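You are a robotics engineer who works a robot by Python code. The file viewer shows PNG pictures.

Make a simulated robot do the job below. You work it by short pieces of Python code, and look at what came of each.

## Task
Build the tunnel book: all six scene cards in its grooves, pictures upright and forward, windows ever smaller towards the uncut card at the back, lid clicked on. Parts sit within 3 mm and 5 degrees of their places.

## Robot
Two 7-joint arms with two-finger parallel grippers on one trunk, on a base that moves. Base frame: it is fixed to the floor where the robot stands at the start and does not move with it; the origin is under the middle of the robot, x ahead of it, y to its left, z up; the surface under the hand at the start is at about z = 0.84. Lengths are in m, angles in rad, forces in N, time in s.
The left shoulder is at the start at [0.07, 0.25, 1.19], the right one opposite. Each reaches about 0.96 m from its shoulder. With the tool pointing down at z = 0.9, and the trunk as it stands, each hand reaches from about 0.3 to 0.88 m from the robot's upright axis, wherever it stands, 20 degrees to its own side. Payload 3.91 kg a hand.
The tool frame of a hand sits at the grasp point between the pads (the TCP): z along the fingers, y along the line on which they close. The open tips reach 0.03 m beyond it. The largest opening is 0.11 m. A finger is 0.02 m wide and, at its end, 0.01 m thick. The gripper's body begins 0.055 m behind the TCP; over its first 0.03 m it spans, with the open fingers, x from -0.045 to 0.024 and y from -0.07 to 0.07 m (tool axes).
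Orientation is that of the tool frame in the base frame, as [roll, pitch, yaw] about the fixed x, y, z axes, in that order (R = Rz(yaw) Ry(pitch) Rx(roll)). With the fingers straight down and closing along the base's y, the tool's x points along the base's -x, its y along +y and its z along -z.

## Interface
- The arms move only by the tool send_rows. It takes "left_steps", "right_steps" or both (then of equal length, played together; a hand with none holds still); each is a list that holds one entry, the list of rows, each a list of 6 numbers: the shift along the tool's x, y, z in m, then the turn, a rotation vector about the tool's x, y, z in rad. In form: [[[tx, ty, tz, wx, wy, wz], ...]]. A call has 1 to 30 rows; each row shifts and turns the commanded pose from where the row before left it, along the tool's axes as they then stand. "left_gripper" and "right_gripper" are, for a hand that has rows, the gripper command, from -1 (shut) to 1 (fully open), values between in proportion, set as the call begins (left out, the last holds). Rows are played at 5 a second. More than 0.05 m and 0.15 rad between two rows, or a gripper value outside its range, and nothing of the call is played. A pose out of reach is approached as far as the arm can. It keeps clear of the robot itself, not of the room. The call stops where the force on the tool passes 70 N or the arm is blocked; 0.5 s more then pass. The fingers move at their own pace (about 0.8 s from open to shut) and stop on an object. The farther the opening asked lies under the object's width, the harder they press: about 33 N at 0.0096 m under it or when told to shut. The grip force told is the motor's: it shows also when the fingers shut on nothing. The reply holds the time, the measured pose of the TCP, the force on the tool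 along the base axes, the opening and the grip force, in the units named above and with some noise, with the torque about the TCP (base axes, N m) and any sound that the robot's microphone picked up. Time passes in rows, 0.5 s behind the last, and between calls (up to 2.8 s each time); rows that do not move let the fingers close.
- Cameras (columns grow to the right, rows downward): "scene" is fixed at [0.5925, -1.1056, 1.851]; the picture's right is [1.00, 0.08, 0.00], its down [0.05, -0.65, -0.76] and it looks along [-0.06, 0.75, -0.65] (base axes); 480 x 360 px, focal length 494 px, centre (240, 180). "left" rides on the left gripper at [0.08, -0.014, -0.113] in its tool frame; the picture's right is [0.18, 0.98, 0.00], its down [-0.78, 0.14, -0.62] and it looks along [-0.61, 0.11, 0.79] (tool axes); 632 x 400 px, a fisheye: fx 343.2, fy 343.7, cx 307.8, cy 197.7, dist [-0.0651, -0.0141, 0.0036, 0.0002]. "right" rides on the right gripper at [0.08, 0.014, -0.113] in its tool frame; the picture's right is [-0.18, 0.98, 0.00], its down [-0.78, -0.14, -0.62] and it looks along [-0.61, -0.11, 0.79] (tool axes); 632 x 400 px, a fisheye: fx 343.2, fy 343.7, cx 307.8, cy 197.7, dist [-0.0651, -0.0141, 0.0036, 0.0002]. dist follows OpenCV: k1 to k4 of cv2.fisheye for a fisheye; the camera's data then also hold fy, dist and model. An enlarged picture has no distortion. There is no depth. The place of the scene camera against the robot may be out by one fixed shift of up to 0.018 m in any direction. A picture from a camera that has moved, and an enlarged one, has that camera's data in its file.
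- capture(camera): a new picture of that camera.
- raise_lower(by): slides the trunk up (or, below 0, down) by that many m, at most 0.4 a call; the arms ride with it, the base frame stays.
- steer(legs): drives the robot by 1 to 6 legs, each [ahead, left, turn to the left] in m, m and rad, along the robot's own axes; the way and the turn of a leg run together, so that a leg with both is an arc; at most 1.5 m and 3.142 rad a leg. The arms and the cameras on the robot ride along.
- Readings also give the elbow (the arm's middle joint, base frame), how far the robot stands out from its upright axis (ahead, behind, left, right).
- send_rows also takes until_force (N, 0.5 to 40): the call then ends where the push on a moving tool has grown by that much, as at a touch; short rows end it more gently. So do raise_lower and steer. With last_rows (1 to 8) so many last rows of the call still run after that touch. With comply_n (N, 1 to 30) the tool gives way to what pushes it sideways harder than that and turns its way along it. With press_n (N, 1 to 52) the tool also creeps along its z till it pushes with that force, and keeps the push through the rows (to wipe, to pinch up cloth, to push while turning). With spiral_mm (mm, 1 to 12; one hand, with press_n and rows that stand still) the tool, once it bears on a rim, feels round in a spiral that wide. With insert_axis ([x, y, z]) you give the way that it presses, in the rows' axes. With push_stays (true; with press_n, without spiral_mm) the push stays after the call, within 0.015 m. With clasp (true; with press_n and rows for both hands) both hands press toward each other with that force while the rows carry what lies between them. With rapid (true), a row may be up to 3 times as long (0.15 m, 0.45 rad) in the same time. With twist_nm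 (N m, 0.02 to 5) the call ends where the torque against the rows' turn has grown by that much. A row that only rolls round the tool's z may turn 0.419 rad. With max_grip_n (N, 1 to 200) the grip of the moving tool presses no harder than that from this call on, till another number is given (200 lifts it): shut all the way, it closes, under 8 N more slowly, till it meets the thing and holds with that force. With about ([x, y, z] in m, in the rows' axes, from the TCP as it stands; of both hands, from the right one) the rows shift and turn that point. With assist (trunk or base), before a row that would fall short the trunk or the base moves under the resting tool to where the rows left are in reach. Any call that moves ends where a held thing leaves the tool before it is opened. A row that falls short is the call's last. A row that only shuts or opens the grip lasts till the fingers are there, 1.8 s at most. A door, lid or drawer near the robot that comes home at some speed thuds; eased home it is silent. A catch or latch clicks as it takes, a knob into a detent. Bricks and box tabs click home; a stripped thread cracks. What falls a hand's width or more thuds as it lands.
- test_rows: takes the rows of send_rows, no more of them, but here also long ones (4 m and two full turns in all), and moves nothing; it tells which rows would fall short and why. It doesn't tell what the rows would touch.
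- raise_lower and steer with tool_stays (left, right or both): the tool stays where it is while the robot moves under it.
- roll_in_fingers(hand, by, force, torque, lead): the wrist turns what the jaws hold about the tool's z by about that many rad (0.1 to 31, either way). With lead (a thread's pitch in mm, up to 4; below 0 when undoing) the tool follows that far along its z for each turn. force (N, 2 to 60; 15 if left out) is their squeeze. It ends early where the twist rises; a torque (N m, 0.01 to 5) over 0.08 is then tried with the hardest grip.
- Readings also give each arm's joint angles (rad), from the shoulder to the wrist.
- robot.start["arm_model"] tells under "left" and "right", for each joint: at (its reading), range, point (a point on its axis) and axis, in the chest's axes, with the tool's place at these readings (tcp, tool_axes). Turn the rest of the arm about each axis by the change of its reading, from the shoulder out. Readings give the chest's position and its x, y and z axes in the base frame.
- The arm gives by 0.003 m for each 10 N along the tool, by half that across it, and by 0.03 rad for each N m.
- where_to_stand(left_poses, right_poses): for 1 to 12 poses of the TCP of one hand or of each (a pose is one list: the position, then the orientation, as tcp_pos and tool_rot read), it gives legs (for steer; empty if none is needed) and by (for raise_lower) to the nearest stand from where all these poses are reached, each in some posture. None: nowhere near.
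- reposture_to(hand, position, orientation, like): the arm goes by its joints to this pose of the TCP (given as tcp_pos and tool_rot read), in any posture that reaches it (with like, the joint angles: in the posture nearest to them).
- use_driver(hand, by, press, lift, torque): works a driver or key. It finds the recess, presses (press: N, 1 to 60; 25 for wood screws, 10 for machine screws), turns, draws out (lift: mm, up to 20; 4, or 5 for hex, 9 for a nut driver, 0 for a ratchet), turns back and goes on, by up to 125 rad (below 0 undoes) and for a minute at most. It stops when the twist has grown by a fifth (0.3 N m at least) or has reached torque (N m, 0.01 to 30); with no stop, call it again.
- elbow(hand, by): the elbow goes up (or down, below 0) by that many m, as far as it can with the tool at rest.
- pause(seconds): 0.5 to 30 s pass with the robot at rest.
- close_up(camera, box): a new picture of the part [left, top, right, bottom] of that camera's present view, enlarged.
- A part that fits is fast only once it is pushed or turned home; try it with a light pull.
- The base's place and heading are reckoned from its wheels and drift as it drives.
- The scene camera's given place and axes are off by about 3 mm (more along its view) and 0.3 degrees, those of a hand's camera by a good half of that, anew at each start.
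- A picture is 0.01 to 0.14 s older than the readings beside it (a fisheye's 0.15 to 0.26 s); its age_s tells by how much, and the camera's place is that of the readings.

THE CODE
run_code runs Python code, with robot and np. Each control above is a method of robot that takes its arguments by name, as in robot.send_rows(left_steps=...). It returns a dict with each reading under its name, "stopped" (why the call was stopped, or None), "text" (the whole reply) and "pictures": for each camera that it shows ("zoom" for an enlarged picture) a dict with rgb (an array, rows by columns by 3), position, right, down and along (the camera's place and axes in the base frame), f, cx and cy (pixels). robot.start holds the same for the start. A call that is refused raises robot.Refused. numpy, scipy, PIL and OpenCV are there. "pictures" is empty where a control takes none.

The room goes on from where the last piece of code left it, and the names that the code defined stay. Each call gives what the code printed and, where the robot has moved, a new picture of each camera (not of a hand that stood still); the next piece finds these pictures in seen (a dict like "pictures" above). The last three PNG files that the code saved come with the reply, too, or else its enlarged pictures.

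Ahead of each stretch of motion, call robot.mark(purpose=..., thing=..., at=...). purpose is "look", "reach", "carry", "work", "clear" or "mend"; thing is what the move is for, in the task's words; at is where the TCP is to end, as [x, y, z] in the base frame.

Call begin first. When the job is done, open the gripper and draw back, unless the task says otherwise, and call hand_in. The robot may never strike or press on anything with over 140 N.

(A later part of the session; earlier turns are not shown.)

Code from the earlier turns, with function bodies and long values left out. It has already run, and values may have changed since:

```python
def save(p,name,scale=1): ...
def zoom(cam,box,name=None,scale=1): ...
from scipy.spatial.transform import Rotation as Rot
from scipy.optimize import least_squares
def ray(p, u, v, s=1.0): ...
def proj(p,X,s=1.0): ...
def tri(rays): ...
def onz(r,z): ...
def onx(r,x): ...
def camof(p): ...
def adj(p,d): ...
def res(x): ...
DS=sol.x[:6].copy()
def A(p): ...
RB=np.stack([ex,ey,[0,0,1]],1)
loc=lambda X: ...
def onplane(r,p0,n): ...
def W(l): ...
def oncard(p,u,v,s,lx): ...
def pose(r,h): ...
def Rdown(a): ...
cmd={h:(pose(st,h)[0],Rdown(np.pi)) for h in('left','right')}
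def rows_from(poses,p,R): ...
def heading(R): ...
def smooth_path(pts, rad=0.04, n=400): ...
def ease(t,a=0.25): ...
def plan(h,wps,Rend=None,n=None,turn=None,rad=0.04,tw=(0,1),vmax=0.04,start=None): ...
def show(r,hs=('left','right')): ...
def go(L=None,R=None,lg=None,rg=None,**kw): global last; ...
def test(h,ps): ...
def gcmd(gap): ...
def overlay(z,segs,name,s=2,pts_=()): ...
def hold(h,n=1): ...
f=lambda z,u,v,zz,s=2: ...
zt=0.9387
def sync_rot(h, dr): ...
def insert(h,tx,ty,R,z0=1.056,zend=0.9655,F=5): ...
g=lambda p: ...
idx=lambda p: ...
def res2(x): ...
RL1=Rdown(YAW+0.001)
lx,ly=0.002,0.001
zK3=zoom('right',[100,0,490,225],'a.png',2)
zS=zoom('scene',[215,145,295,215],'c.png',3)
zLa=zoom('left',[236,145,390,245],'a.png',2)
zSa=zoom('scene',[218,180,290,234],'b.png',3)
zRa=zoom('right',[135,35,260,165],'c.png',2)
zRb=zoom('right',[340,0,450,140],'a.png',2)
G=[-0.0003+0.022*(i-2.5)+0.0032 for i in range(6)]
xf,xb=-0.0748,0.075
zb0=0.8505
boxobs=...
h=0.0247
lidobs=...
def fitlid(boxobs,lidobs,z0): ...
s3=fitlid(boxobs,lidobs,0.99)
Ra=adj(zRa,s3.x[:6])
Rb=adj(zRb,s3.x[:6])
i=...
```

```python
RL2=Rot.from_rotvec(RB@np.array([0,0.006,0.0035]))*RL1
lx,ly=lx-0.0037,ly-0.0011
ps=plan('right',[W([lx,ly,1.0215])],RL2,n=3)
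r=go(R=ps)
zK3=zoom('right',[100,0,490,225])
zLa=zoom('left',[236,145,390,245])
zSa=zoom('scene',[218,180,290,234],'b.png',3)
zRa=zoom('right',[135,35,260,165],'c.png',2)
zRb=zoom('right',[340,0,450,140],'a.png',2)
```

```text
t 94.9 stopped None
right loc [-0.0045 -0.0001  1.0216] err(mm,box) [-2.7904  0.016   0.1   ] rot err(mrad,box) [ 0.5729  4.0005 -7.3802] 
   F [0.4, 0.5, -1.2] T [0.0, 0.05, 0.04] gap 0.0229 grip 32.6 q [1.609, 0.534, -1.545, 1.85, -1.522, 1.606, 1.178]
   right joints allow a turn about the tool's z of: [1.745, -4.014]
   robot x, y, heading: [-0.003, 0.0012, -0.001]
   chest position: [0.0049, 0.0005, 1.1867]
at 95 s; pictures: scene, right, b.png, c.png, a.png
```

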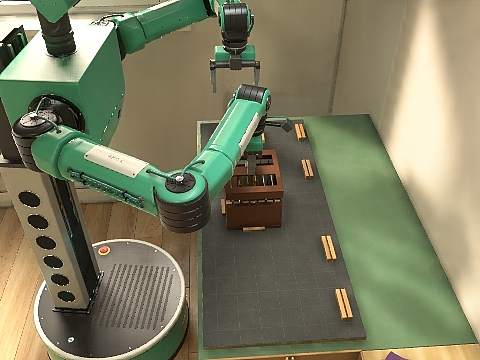

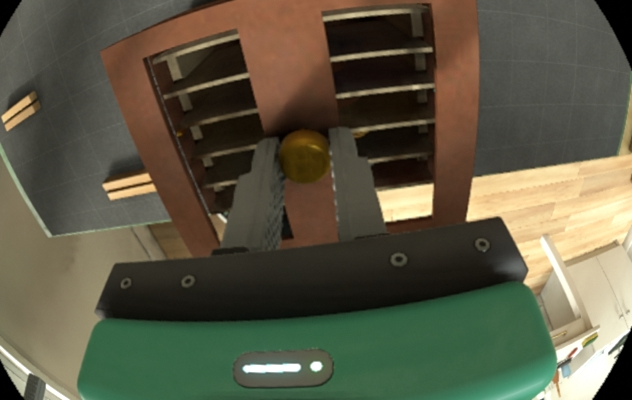

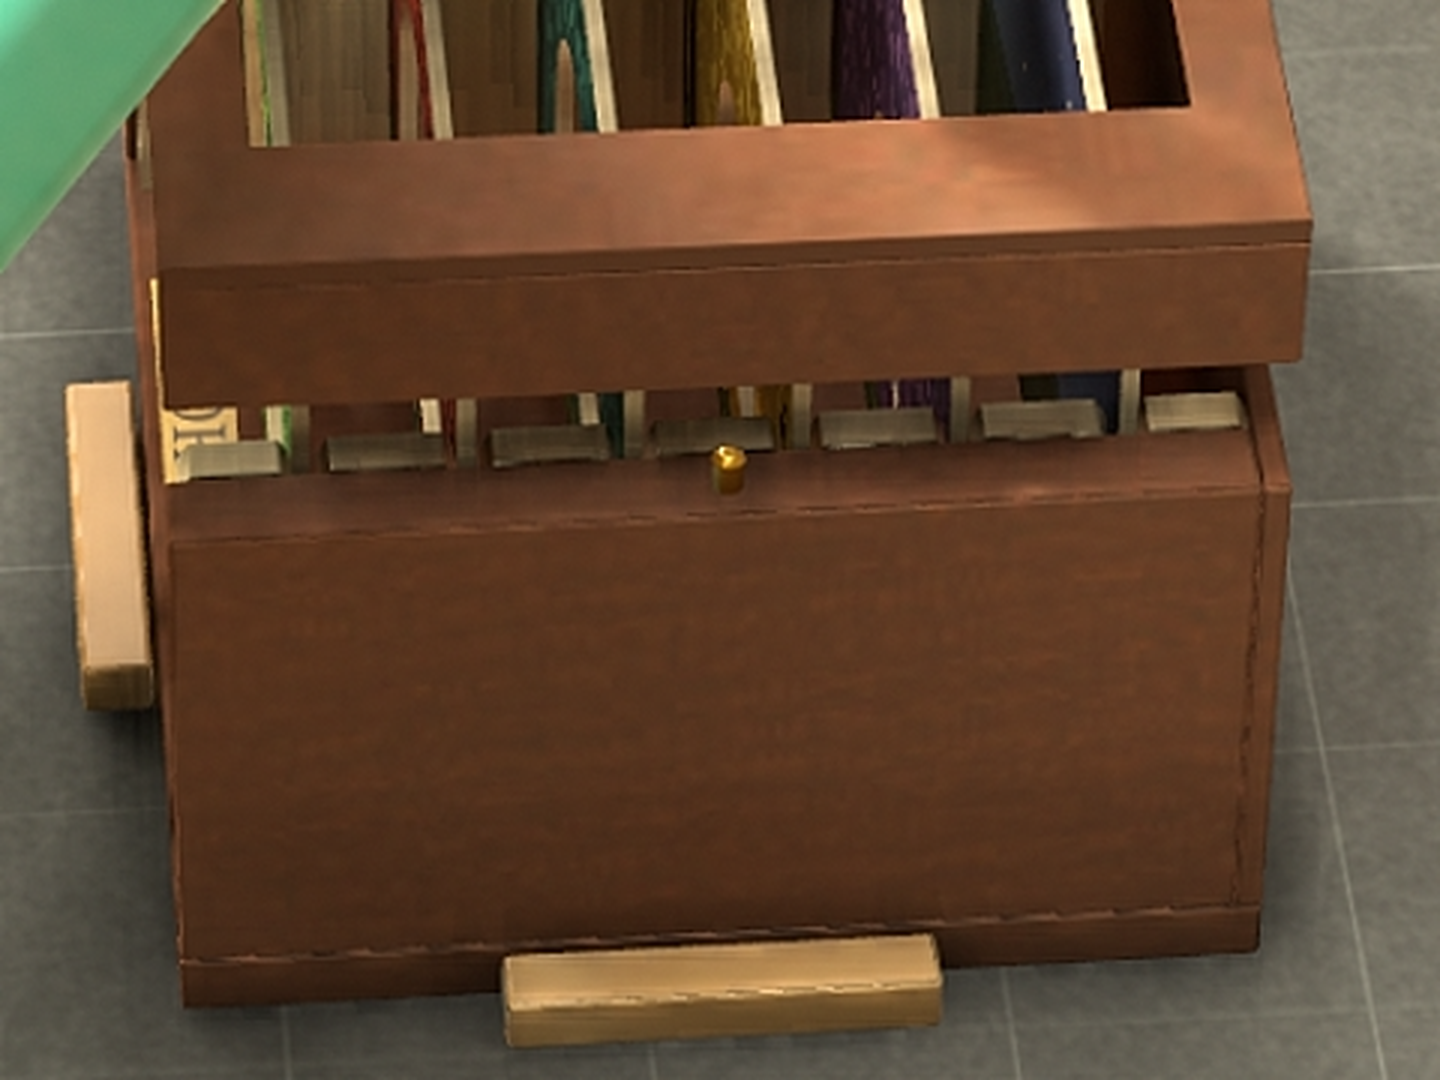

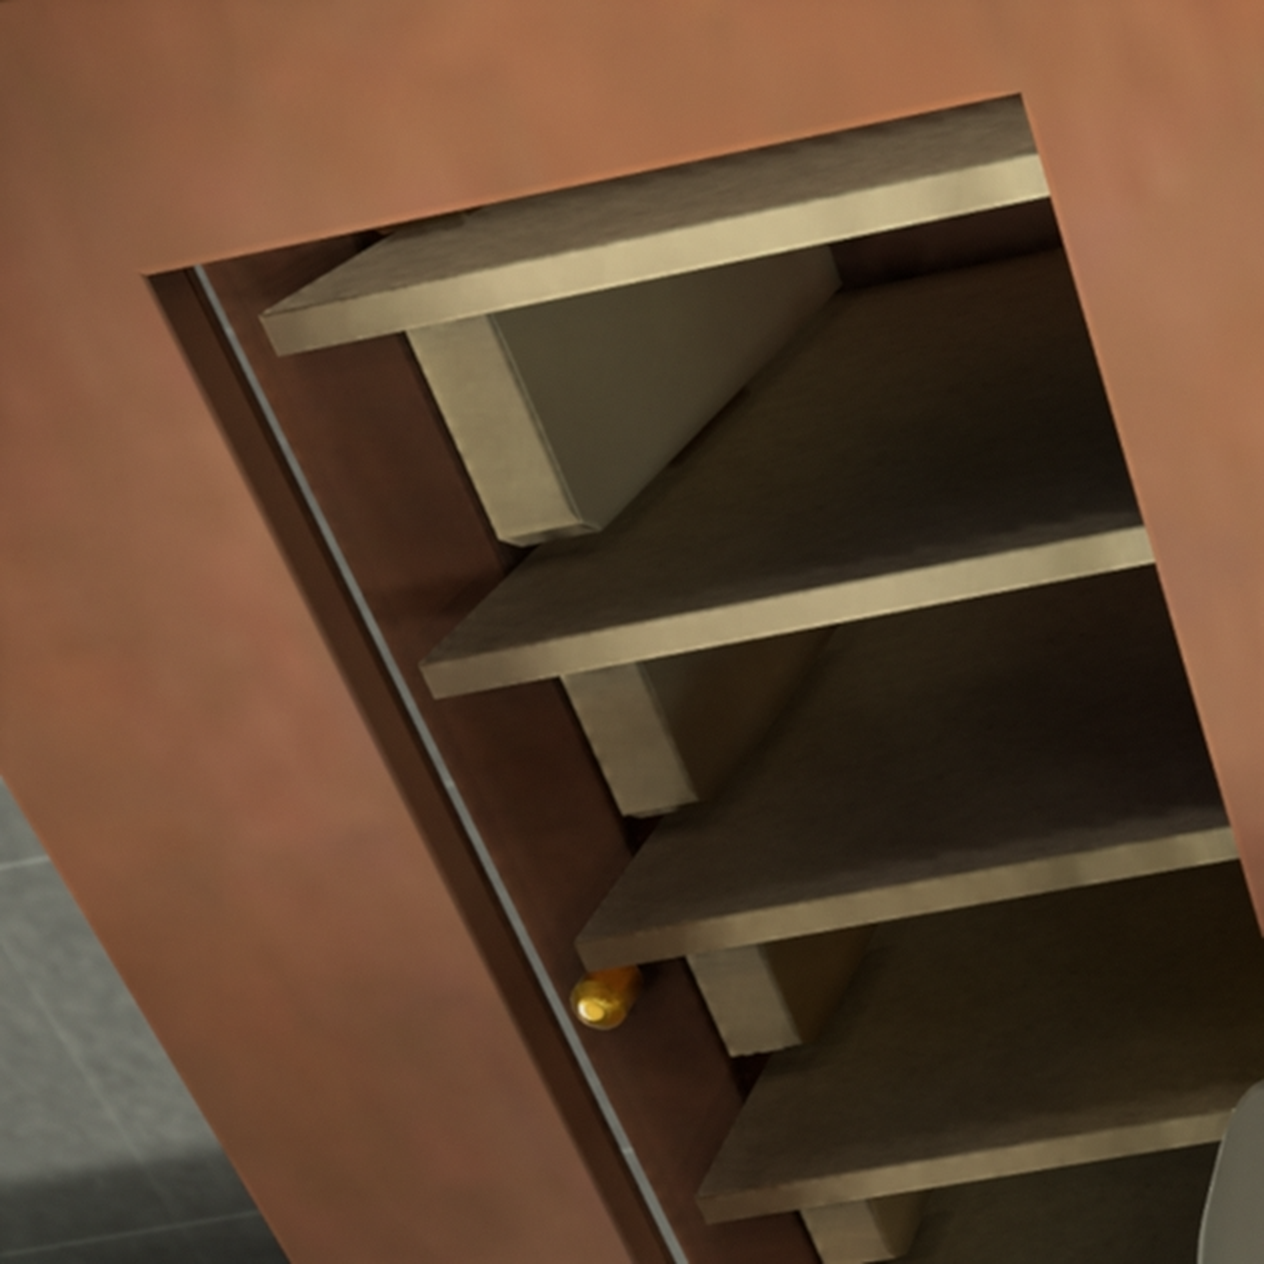

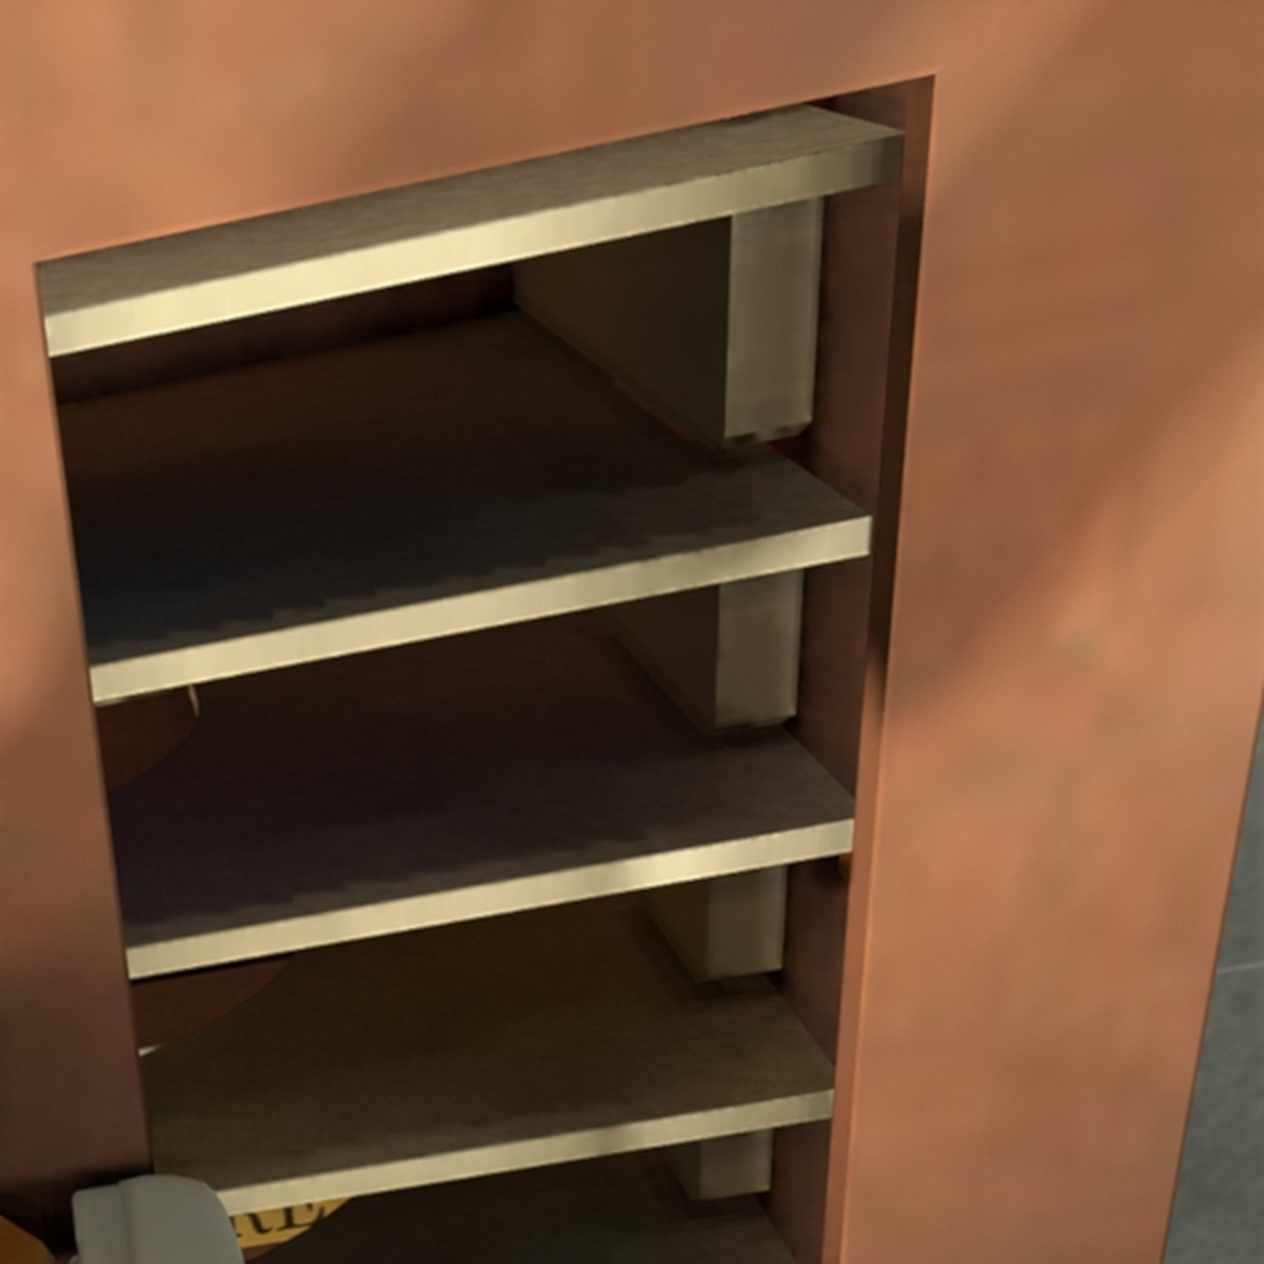

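```python
boxobs2=[('R',zRa,2,[((498,541),(G[4],0.0767,zt)),((580,525),(G[4],0.0704,zt)),((623,815),(G[3],0.0767,zt)),((730,1056),(G[2],0.0767,zt)),((801,1044),(G[2],0.0704,zt))]),
('R',zRb,2,[((811,420),(G[4],-0.0767,zt)),((724,437),(G[4],-0.0704,zt)),((796,714),(G[3],-0.0767,zt)),((715,728),(G[3],-0.0704,zt)),((781,968),(G[2],-0.0767,zt)),((707,979),(G[2],-0.0704,zt)),((769,1189),(G[1],-0.0767,zt)),((699,1199),(G[1],-0.0704,zt))]),
('S',zSa,3,boxobs[3][3])]
lidobs2=[('R',zRa,2,lidobs[0][3]),('R',zRb,2,lidobs[1][3]),('R',zK3,2,lidobs[2][3]),
('S',zSa,3,[((158,270),(-0.075,-0.089,0)),((1312,220),(0.075,-0.089,0)),((163,409),(-0.075,-0.089,-h)),((1303,360),(0.075,-0.089,-h)),((247,148),(-0.062,-0.066,0)),((1190,105),(0.062,-0.066,0))])]
s4=fitlid(boxobs2,lidobs2,0.987)
```

```text
max res 3.297256519992686 
cams [[ 0.006  -0.0015 -0.0017  0.0036 -0.0056  0.0001]
 [-0.     -0.     -0.      0.      0.      0.    ]
 [ 0.001  -0.0004 -0.0003  0.0004  0.0025 -0.0012]] 
lid [  0.8793  -0.6833 988.1022] [ 3.8243  0.1525 -6.0446] sd [0.1734 0.1883 0.2704 3.0468 3.3133 1.3074]
at 95 s; pictures: none, as the robot has not moved
```

```python
RL3=Rot.from_rotvec([0,0,0.004])*RL2
lx,ly=lx-0.0006,ly+0.0006
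ps=[(W([lx,ly,z]),RL3) for z in (1.0205,1.019,1.017,1.014,1.010,1.006,1.003,1.001,0.999,0.997,0.995)]
r=go(R=ps,until_force=5)
if r['stopped']: cmd['right']=(W([lx,ly,r['right_tcp_pos'][2]]),RL3)
zLa=zoom('left',[236,145,390,245],'a.png',2)
zSa=zoom('scene',[218,180,290,234],'b.png',3)
```

```text
t 97.5 stopped stopped in row 11 (right hand): the force on the tool changed by as much as was asked; the commanded pose now lies on the row's line, as far along as the tool got
right loc [-0.004  0.001  0.999] err(mm,box) [-1.7389  0.463   4.    ] rot err(mrad,box) [ 0.5429  4.0047 -0.3802] 
   F [-0.4, -0.3, -0.5] T [0.01, -0.03, -0.02] gap 0.0229 grip 33.2 q [1.588, 0.532, -1.58, 1.85, -1.55, 1.569, 1.169]
   right joints allow a turn about the tool's z of: [1.745, -4.014]
   robot x, y, heading: [-0.003, 0.0012, -0.001]
   chest position: [0.0048, 0.0005, 1.1867]
   stopped in row 11 (right hand): the force on the tool changed by as much as was asked; the commanded pose now lies on the row's line, as far along as the tool got
at 97 s; pictures: scene, right, a.png, b.png
```

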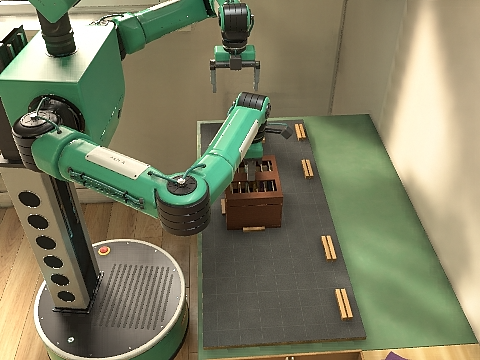

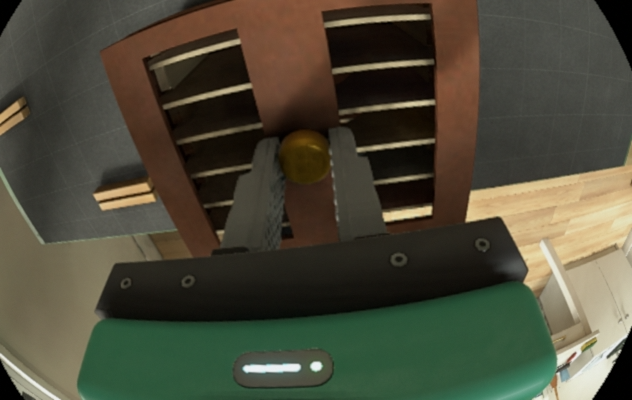

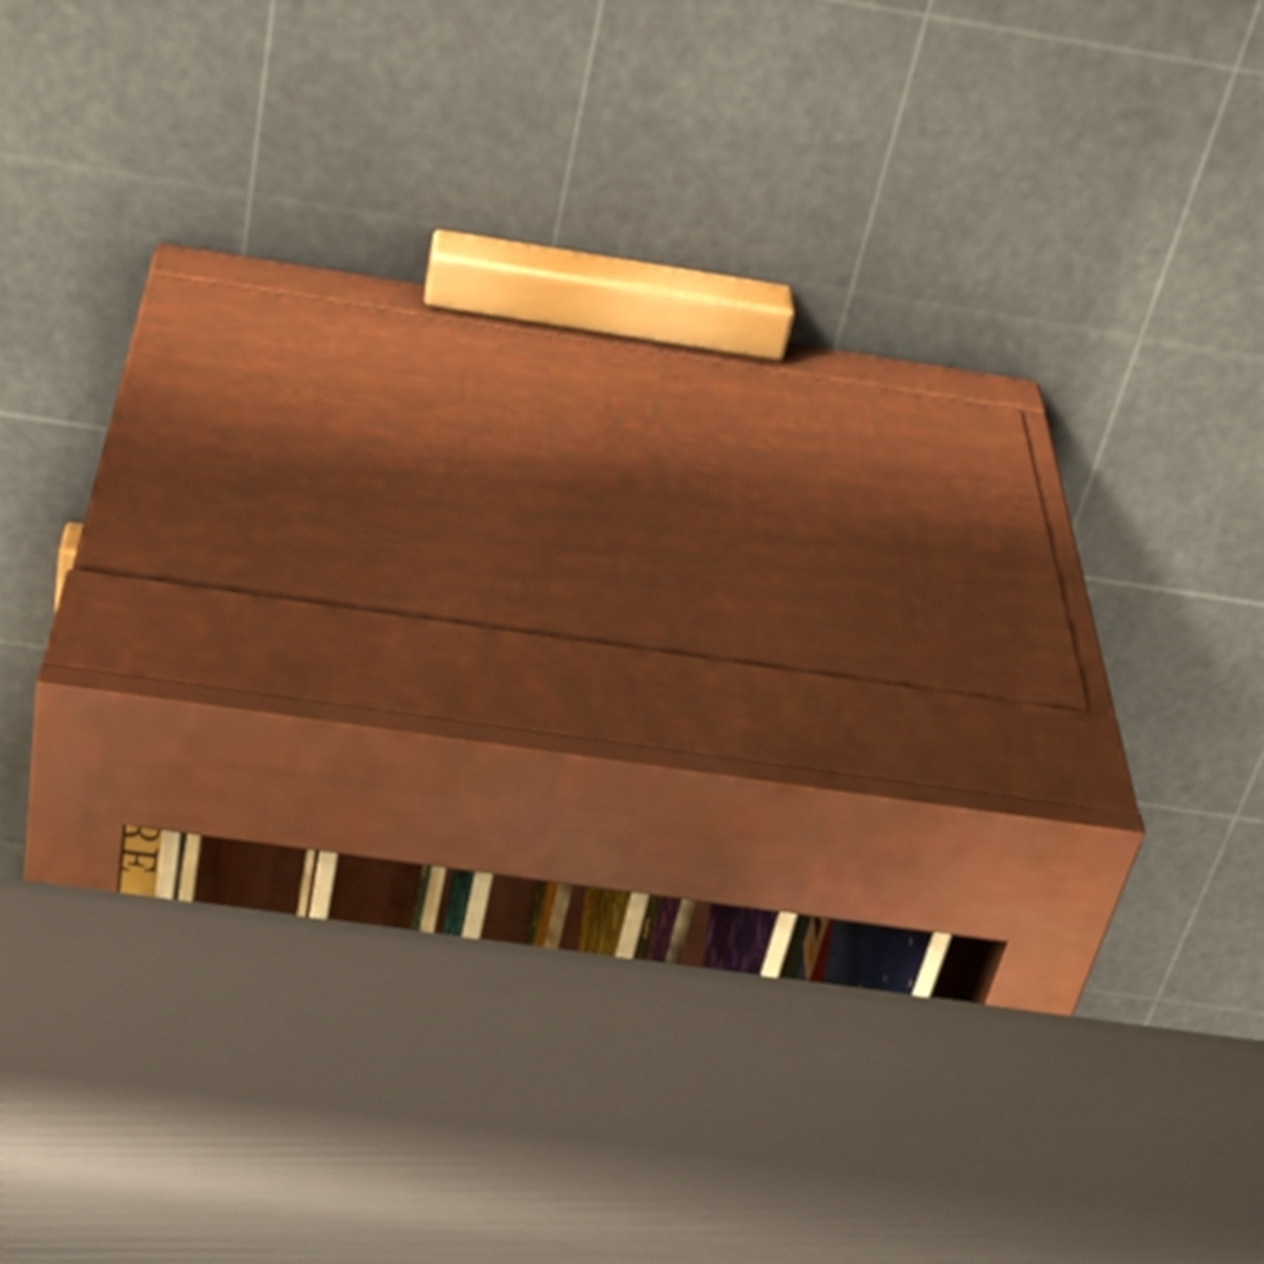

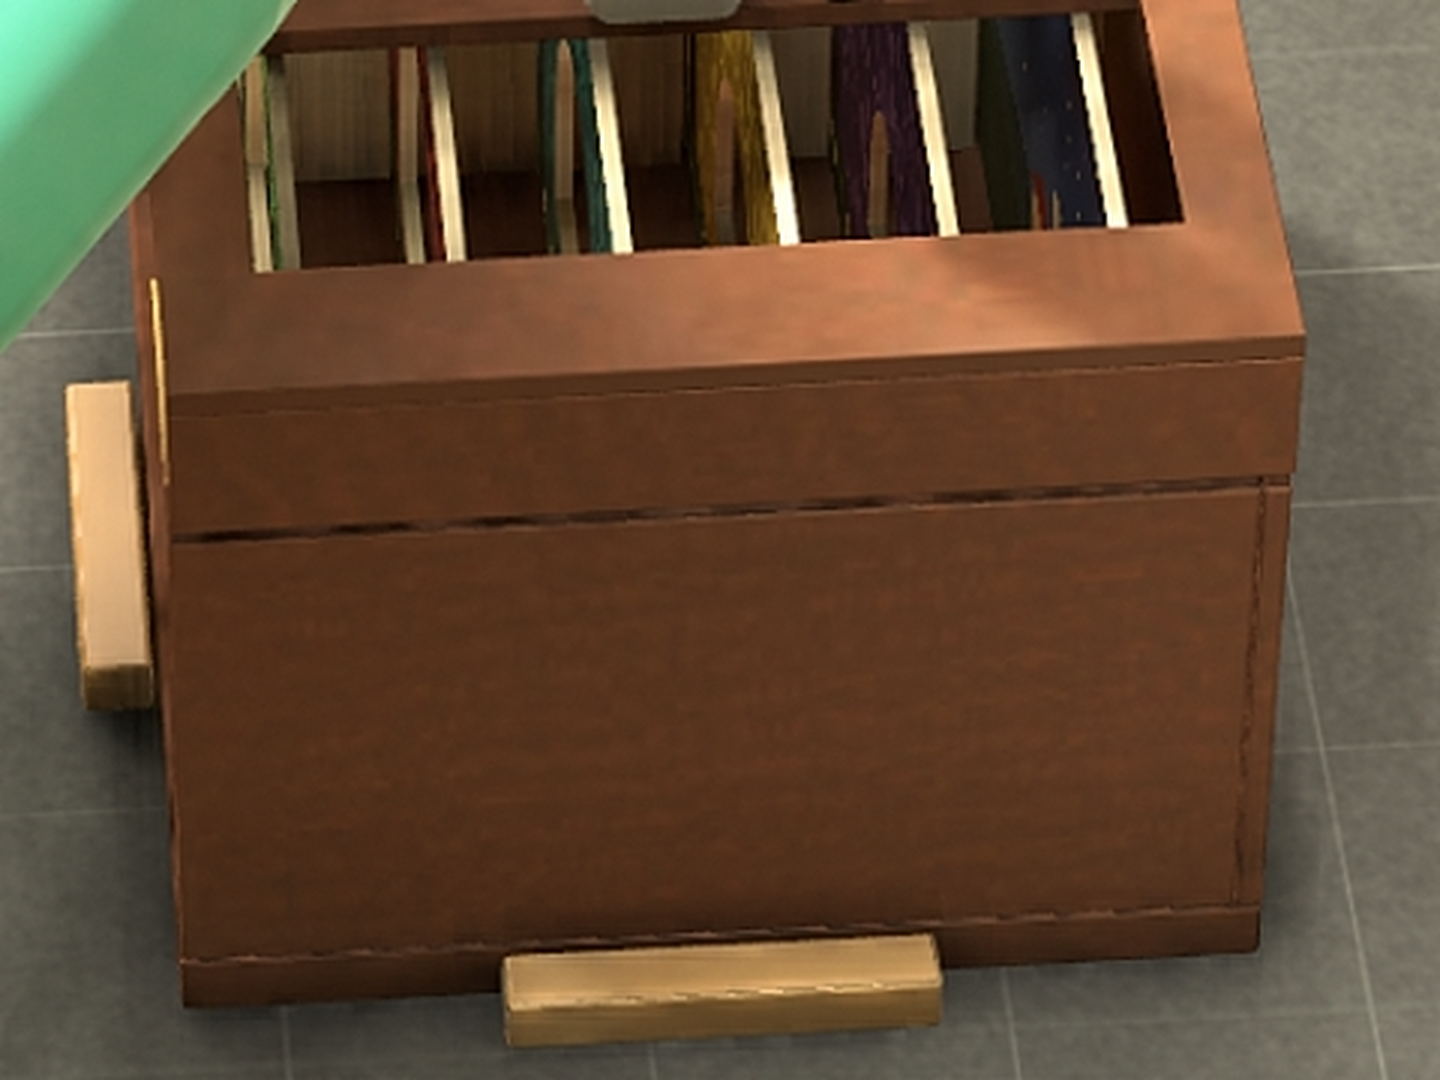

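```python
robot.mark(purpose='work',thing='lid: press it home till it clicks',at=list(W([lx,ly,0.9965])))
r=go(R=hold('right',8),press_n=22)
print(r['text'])
zLa=zoom('left',[236,145,390,245],'a.png',1.5)
zSa=zoom('scene',[218,180,290,234],'b.png',3)
```

```text
t 99.2 stopped None
right loc [-0.0042 -0.0001  0.9988] err(mm,box) [-1.8934 -0.6261 -0.2   ] rot err(mrad,box) [ 0.4274 -4.997  -2.377 ] 
   F [0.4, -3.1, 22.6] T [-0.07, -0.06, 0.05] gap 0.0229 grip 32.8 q [1.585, 0.534, -1.58, 1.85, -1.56, 1.564, 1.169]
   right joints allow a turn about the tool's z of: [1.745, -4.014]
   robot x, y, heading: [-0.003, 0.0012, -0.001]
   chest position: [0.0036, 0.0013, 1.1866]
   heard: snap
time_s: 99.2
left_tcp_pos: [0.4785, 0.1489, 1.1302]
left_tool_rot: [-3.139, -0.001, 1.715]
left_ft_force: [-0.6, 0.6, -0.1]
left_mean force: [0.07, -0.09, -0.04]
left_ft_torque: [0.01, 0.02, -0.01]
left_finger_gap: 0.1097
left_gripper_force: 0.1
left_joint angles: [1.717, 0.714, -1.363, 2.037, 1.813, -1.789, -0.065]
left_elbow: [0.3813, 0.498, 1.2357]
right_tcp_pos: [0.5405, -0.0836, 0.9988]
right_tool_rot: [3.142, 0.001, 0.147]
right_ft_force: [0.4, -3.1, 22.6]
right_mean force: [1.01, -1.94, 17.1]
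right_ft_torque: [-0.07, -0.06, 0.05]
right_finger_gap: 0.0229
right_gripper_force: 32.8
right_joint angles: [1.585, 0.534, -1.58, 1.85, -1.56, 1.564, 1.169]
right_elbow: [0.4246, -0.4365, 1.1917]
right joints allow a turn about the tool's z of: [1.745, -4.014]
trunk travel left (down, up): [-0.622, 0.318]
robot x, y, heading: [-0.003, 0.0012, -0.001]
stands out: [0.647, 0.29, 0.572, 0.502]
chest position: [0.0036, 0.0013, 1.1866]
chest axes: [[1.0, 0.0, -0.0024], [0.0, 1.0, -0.0002], [0.0024, 0.0002, 1.0]]
heard: snap
at 99 s; pictures: scene, a.png, b.png
```

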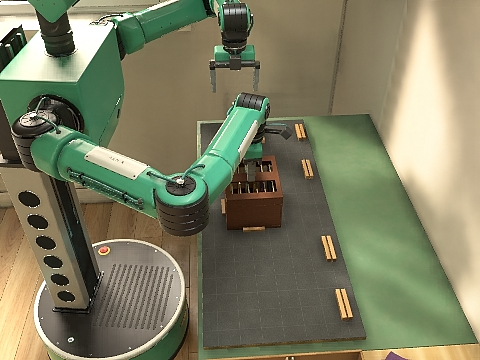

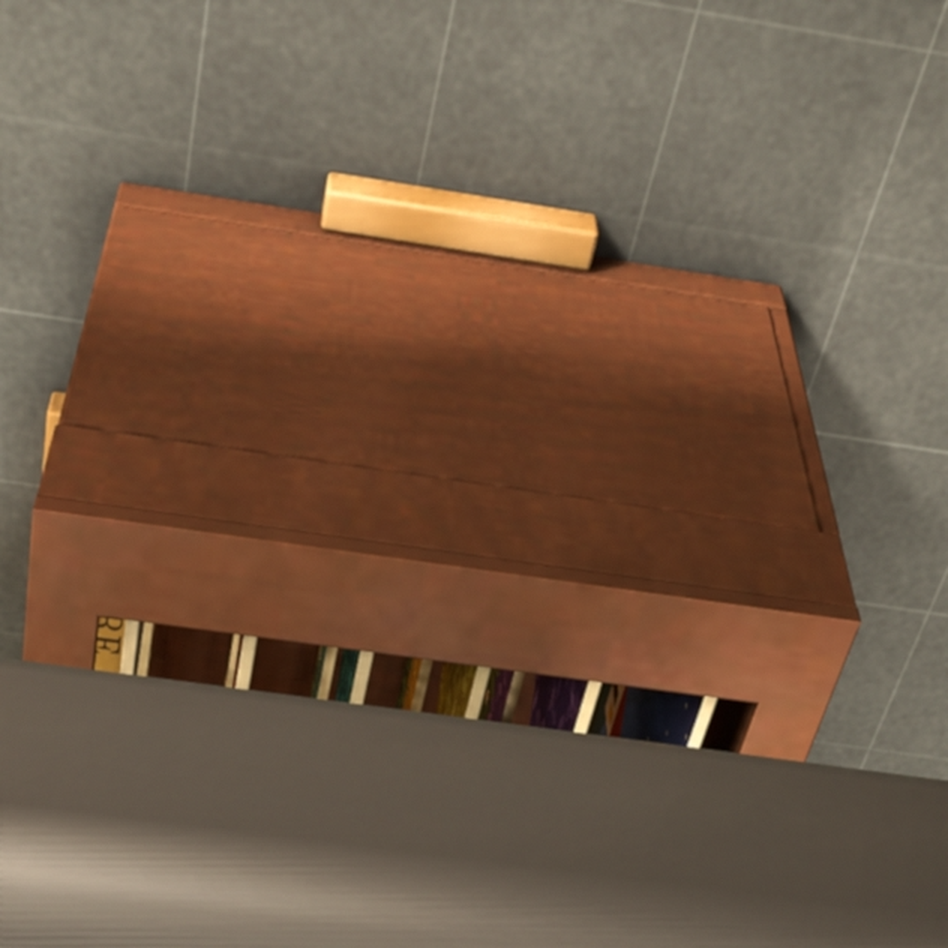

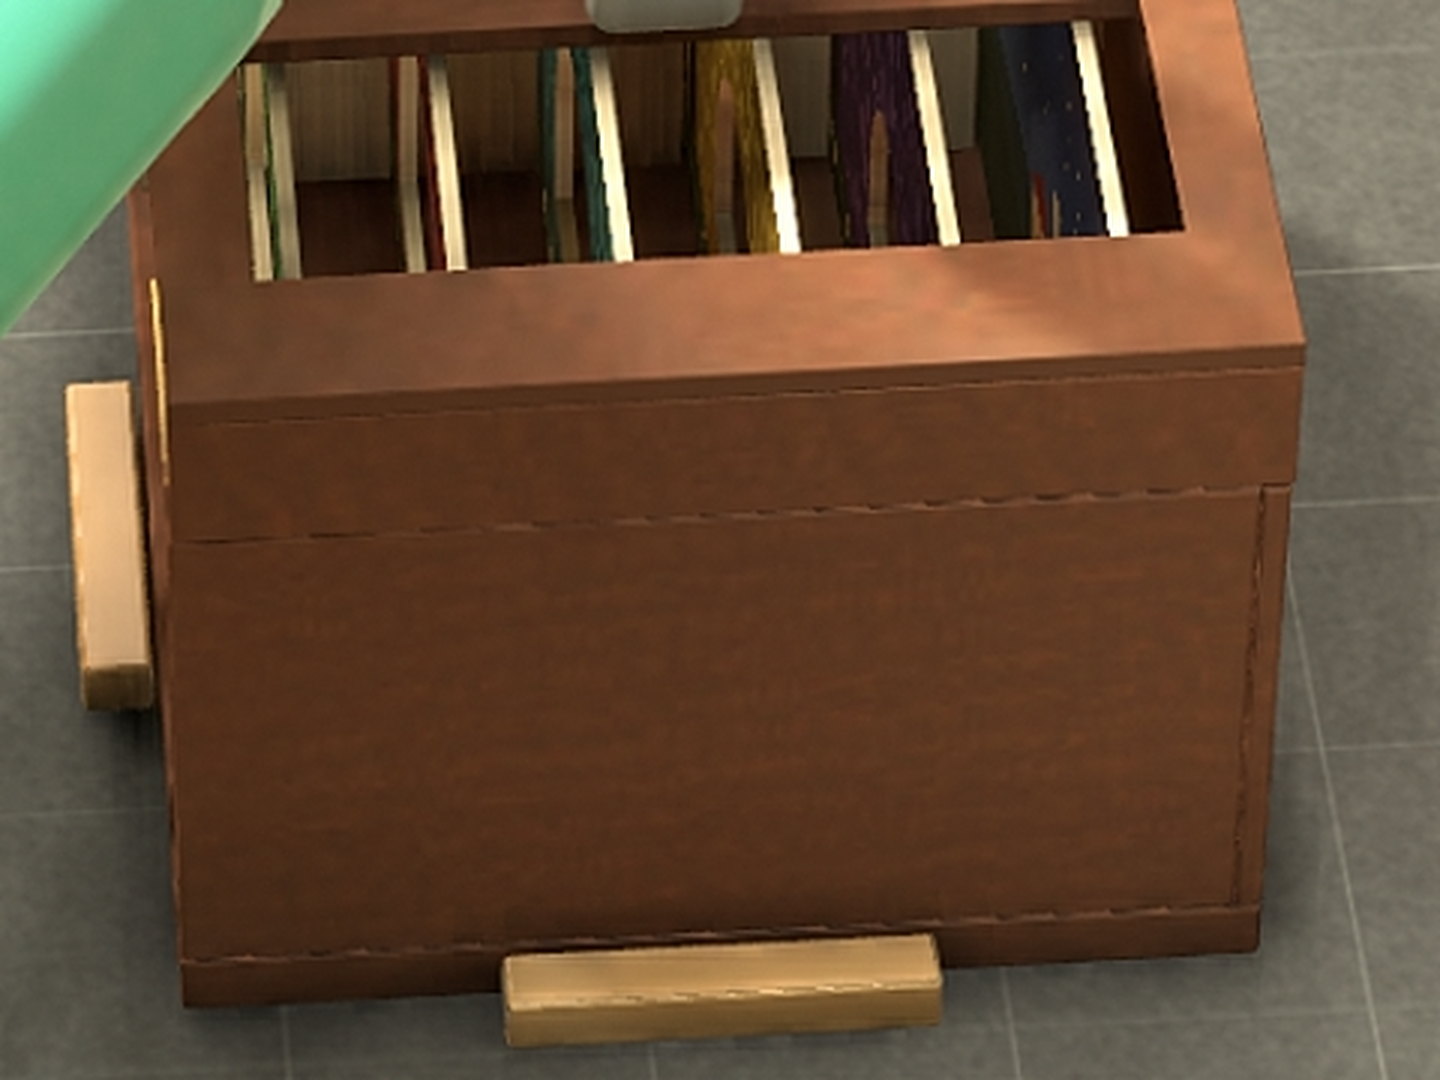

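```python
robot.mark(purpose='work',thing='lid: light pull to check that it holds',at=list(W([lx,ly,1.0])))
p0=cmd['right'][0]
ps=[(p0+[0,0,d],RL3) for d in (0.0006,0.0012,0.0012,0.0012,0.0012)]
r=go(R=ps); print(r['right_mean force'])
zSa=zoom('scene',[218,180,290,234],'b.png',3)
```

```text
t 100.3 stopped None
right loc [-0.0042 -0.      0.9988] err(mm,box) [-1.8793 -0.5271 -1.4   ] rot err(mrad,box) [ 1.6127 -4.9883 -2.3811] 
   F [0.9, -2.2, 18.5] T [-0.06, -0.08, 0.01] gap 0.0229 grip 34.1 q [1.585, 0.534, -1.58, 1.85, -1.56, 1.566, 1.169]
   right joints allow a turn about the tool's z of: [1.745, -4.014]
   robot x, y, heading: [-0.003, 0.0012, -0.001]
   chest position: [0.0039, 0.0013, 1.1866]
[0.41, -2.49, 18.97]
at 100 s; pictures: scene, b.png
```

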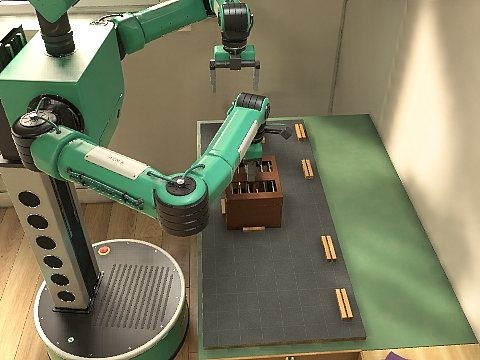

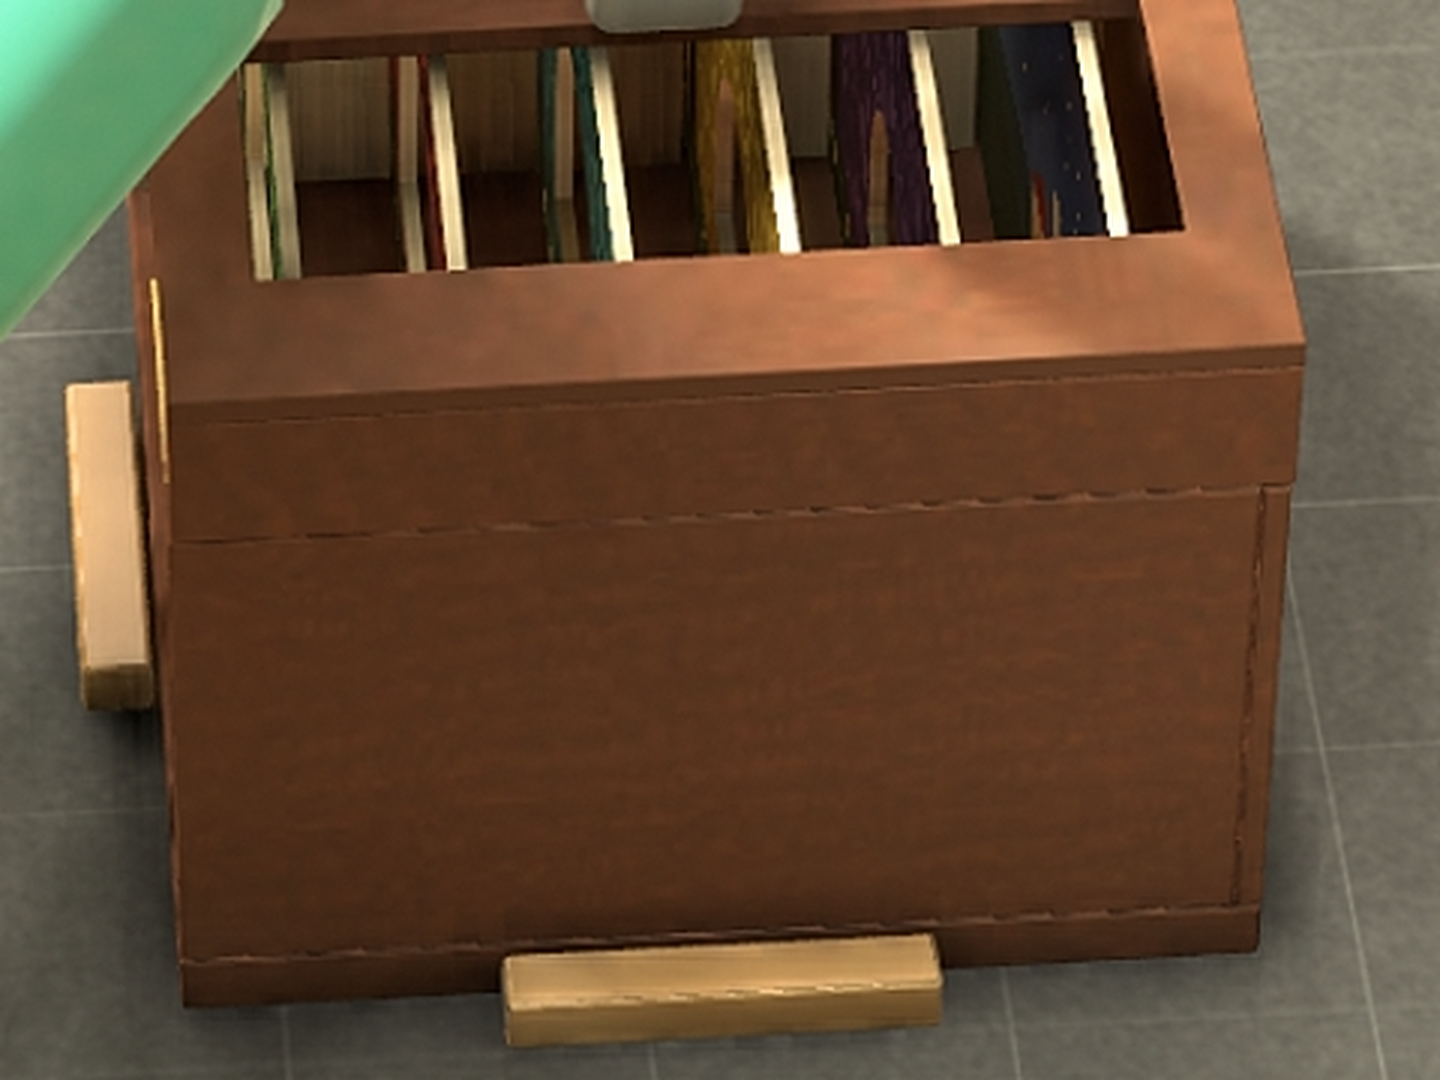

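```python
p0=cmd['right'][0]
ps=[(p0+[0,0,d],RL3) for d in (0.0025,0.005,0.0065,0.0073,0.0073,0.0073,0.0073)]
r=go(R=ps); print(r['right_mean force'])
zSa=zoom('scene',[218,180,290,234],'b.png',3)
```

```text
t 101.8 stopped None
right loc [-0.0041 -0.      0.9988] err(mm,box) [-1.7803 -0.5412 -8.7   ] rot err(mrad,box) [ 1.5625  2.0107 -3.3866] 
   F [2.8, -0.6, 2.4] T [-0.02, -0.08, 0.01] gap 0.0229 grip 32.9 q [1.585, 0.534, -1.578, 1.854, -1.555, 1.569, 1.171]
   right joints allow a turn about the tool's z of: [1.745, -4.014]
   robot x, y, heading: [-0.003, 0.0012, -0.001]
   chest position: [0.0057, 0.0008, 1.1882]
[2.53, -0.32, 1.5]
at 102 s; pictures: scene, b.png
```

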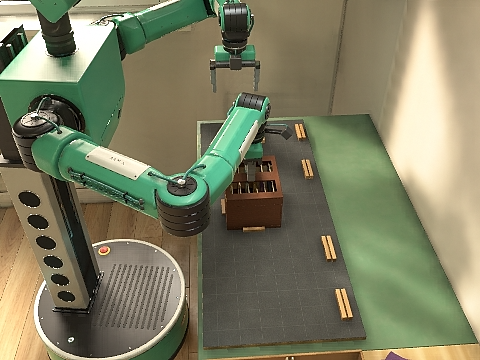

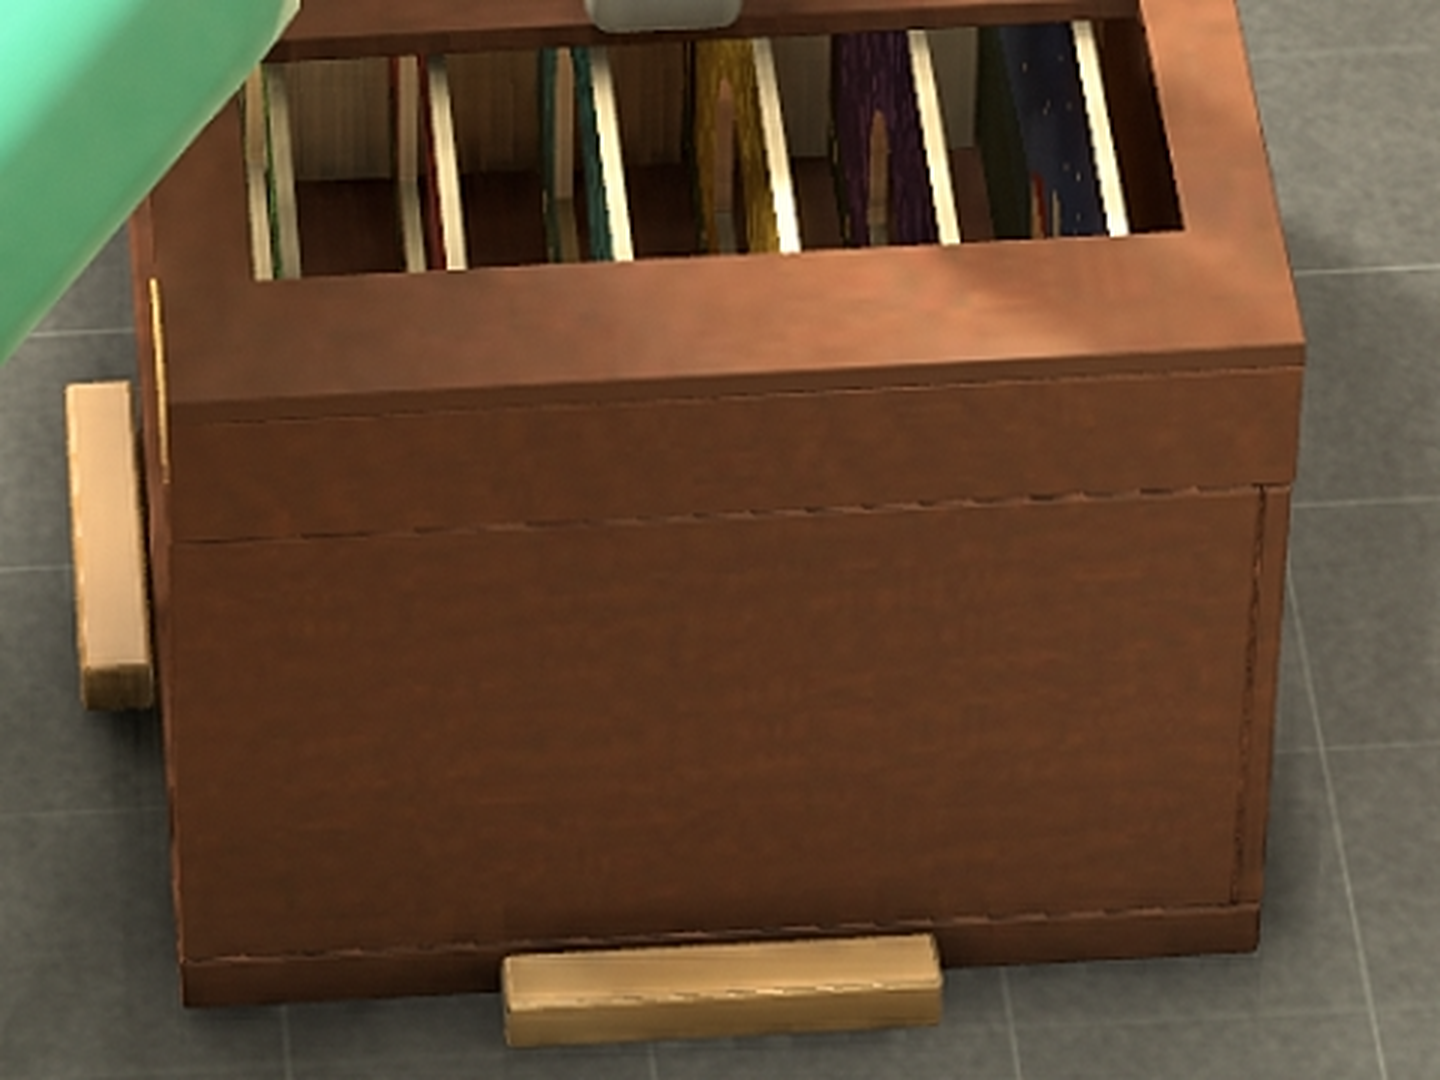

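```python
p0=cmd['right'][0]
ps=[(p0+[0,0,d],RL3) for d in (0.0011,0.0021,0.0021,0.0021,0.0021)]
r=go(R=ps); print(r['right_mean force'])
zSa=zoom('scene',[218,180,290,234],'b.png',3)
zLa=zoom('left',[236,145,390,245],'a.png',1.5)
```

```text
t 102.9 stopped None
right loc [-0.004  -0.0001  0.9989] err(mm,box) [ -1.6813  -0.5552 -10.7   ] rot err(mrad,box) [ 1.5448  4.0122 -1.3882] 
   F [-0.6, 0.2, -3.3] T [-0.01, -0.03, -0.02] gap 0.0229 grip 33.5 q [1.585, 0.534, -1.578, 1.85, -1.553, 1.571, 1.169]
   right joints allow a turn about the tool's z of: [1.745, -4.014]
   robot x, y, heading: [-0.003, 0.0012, -0.001]
   chest position: [0.0057, 0.0007, 1.1881]
[0.12, -0.47, -3.72]
at 103 s; pictures: scene, b.png, a.png
```

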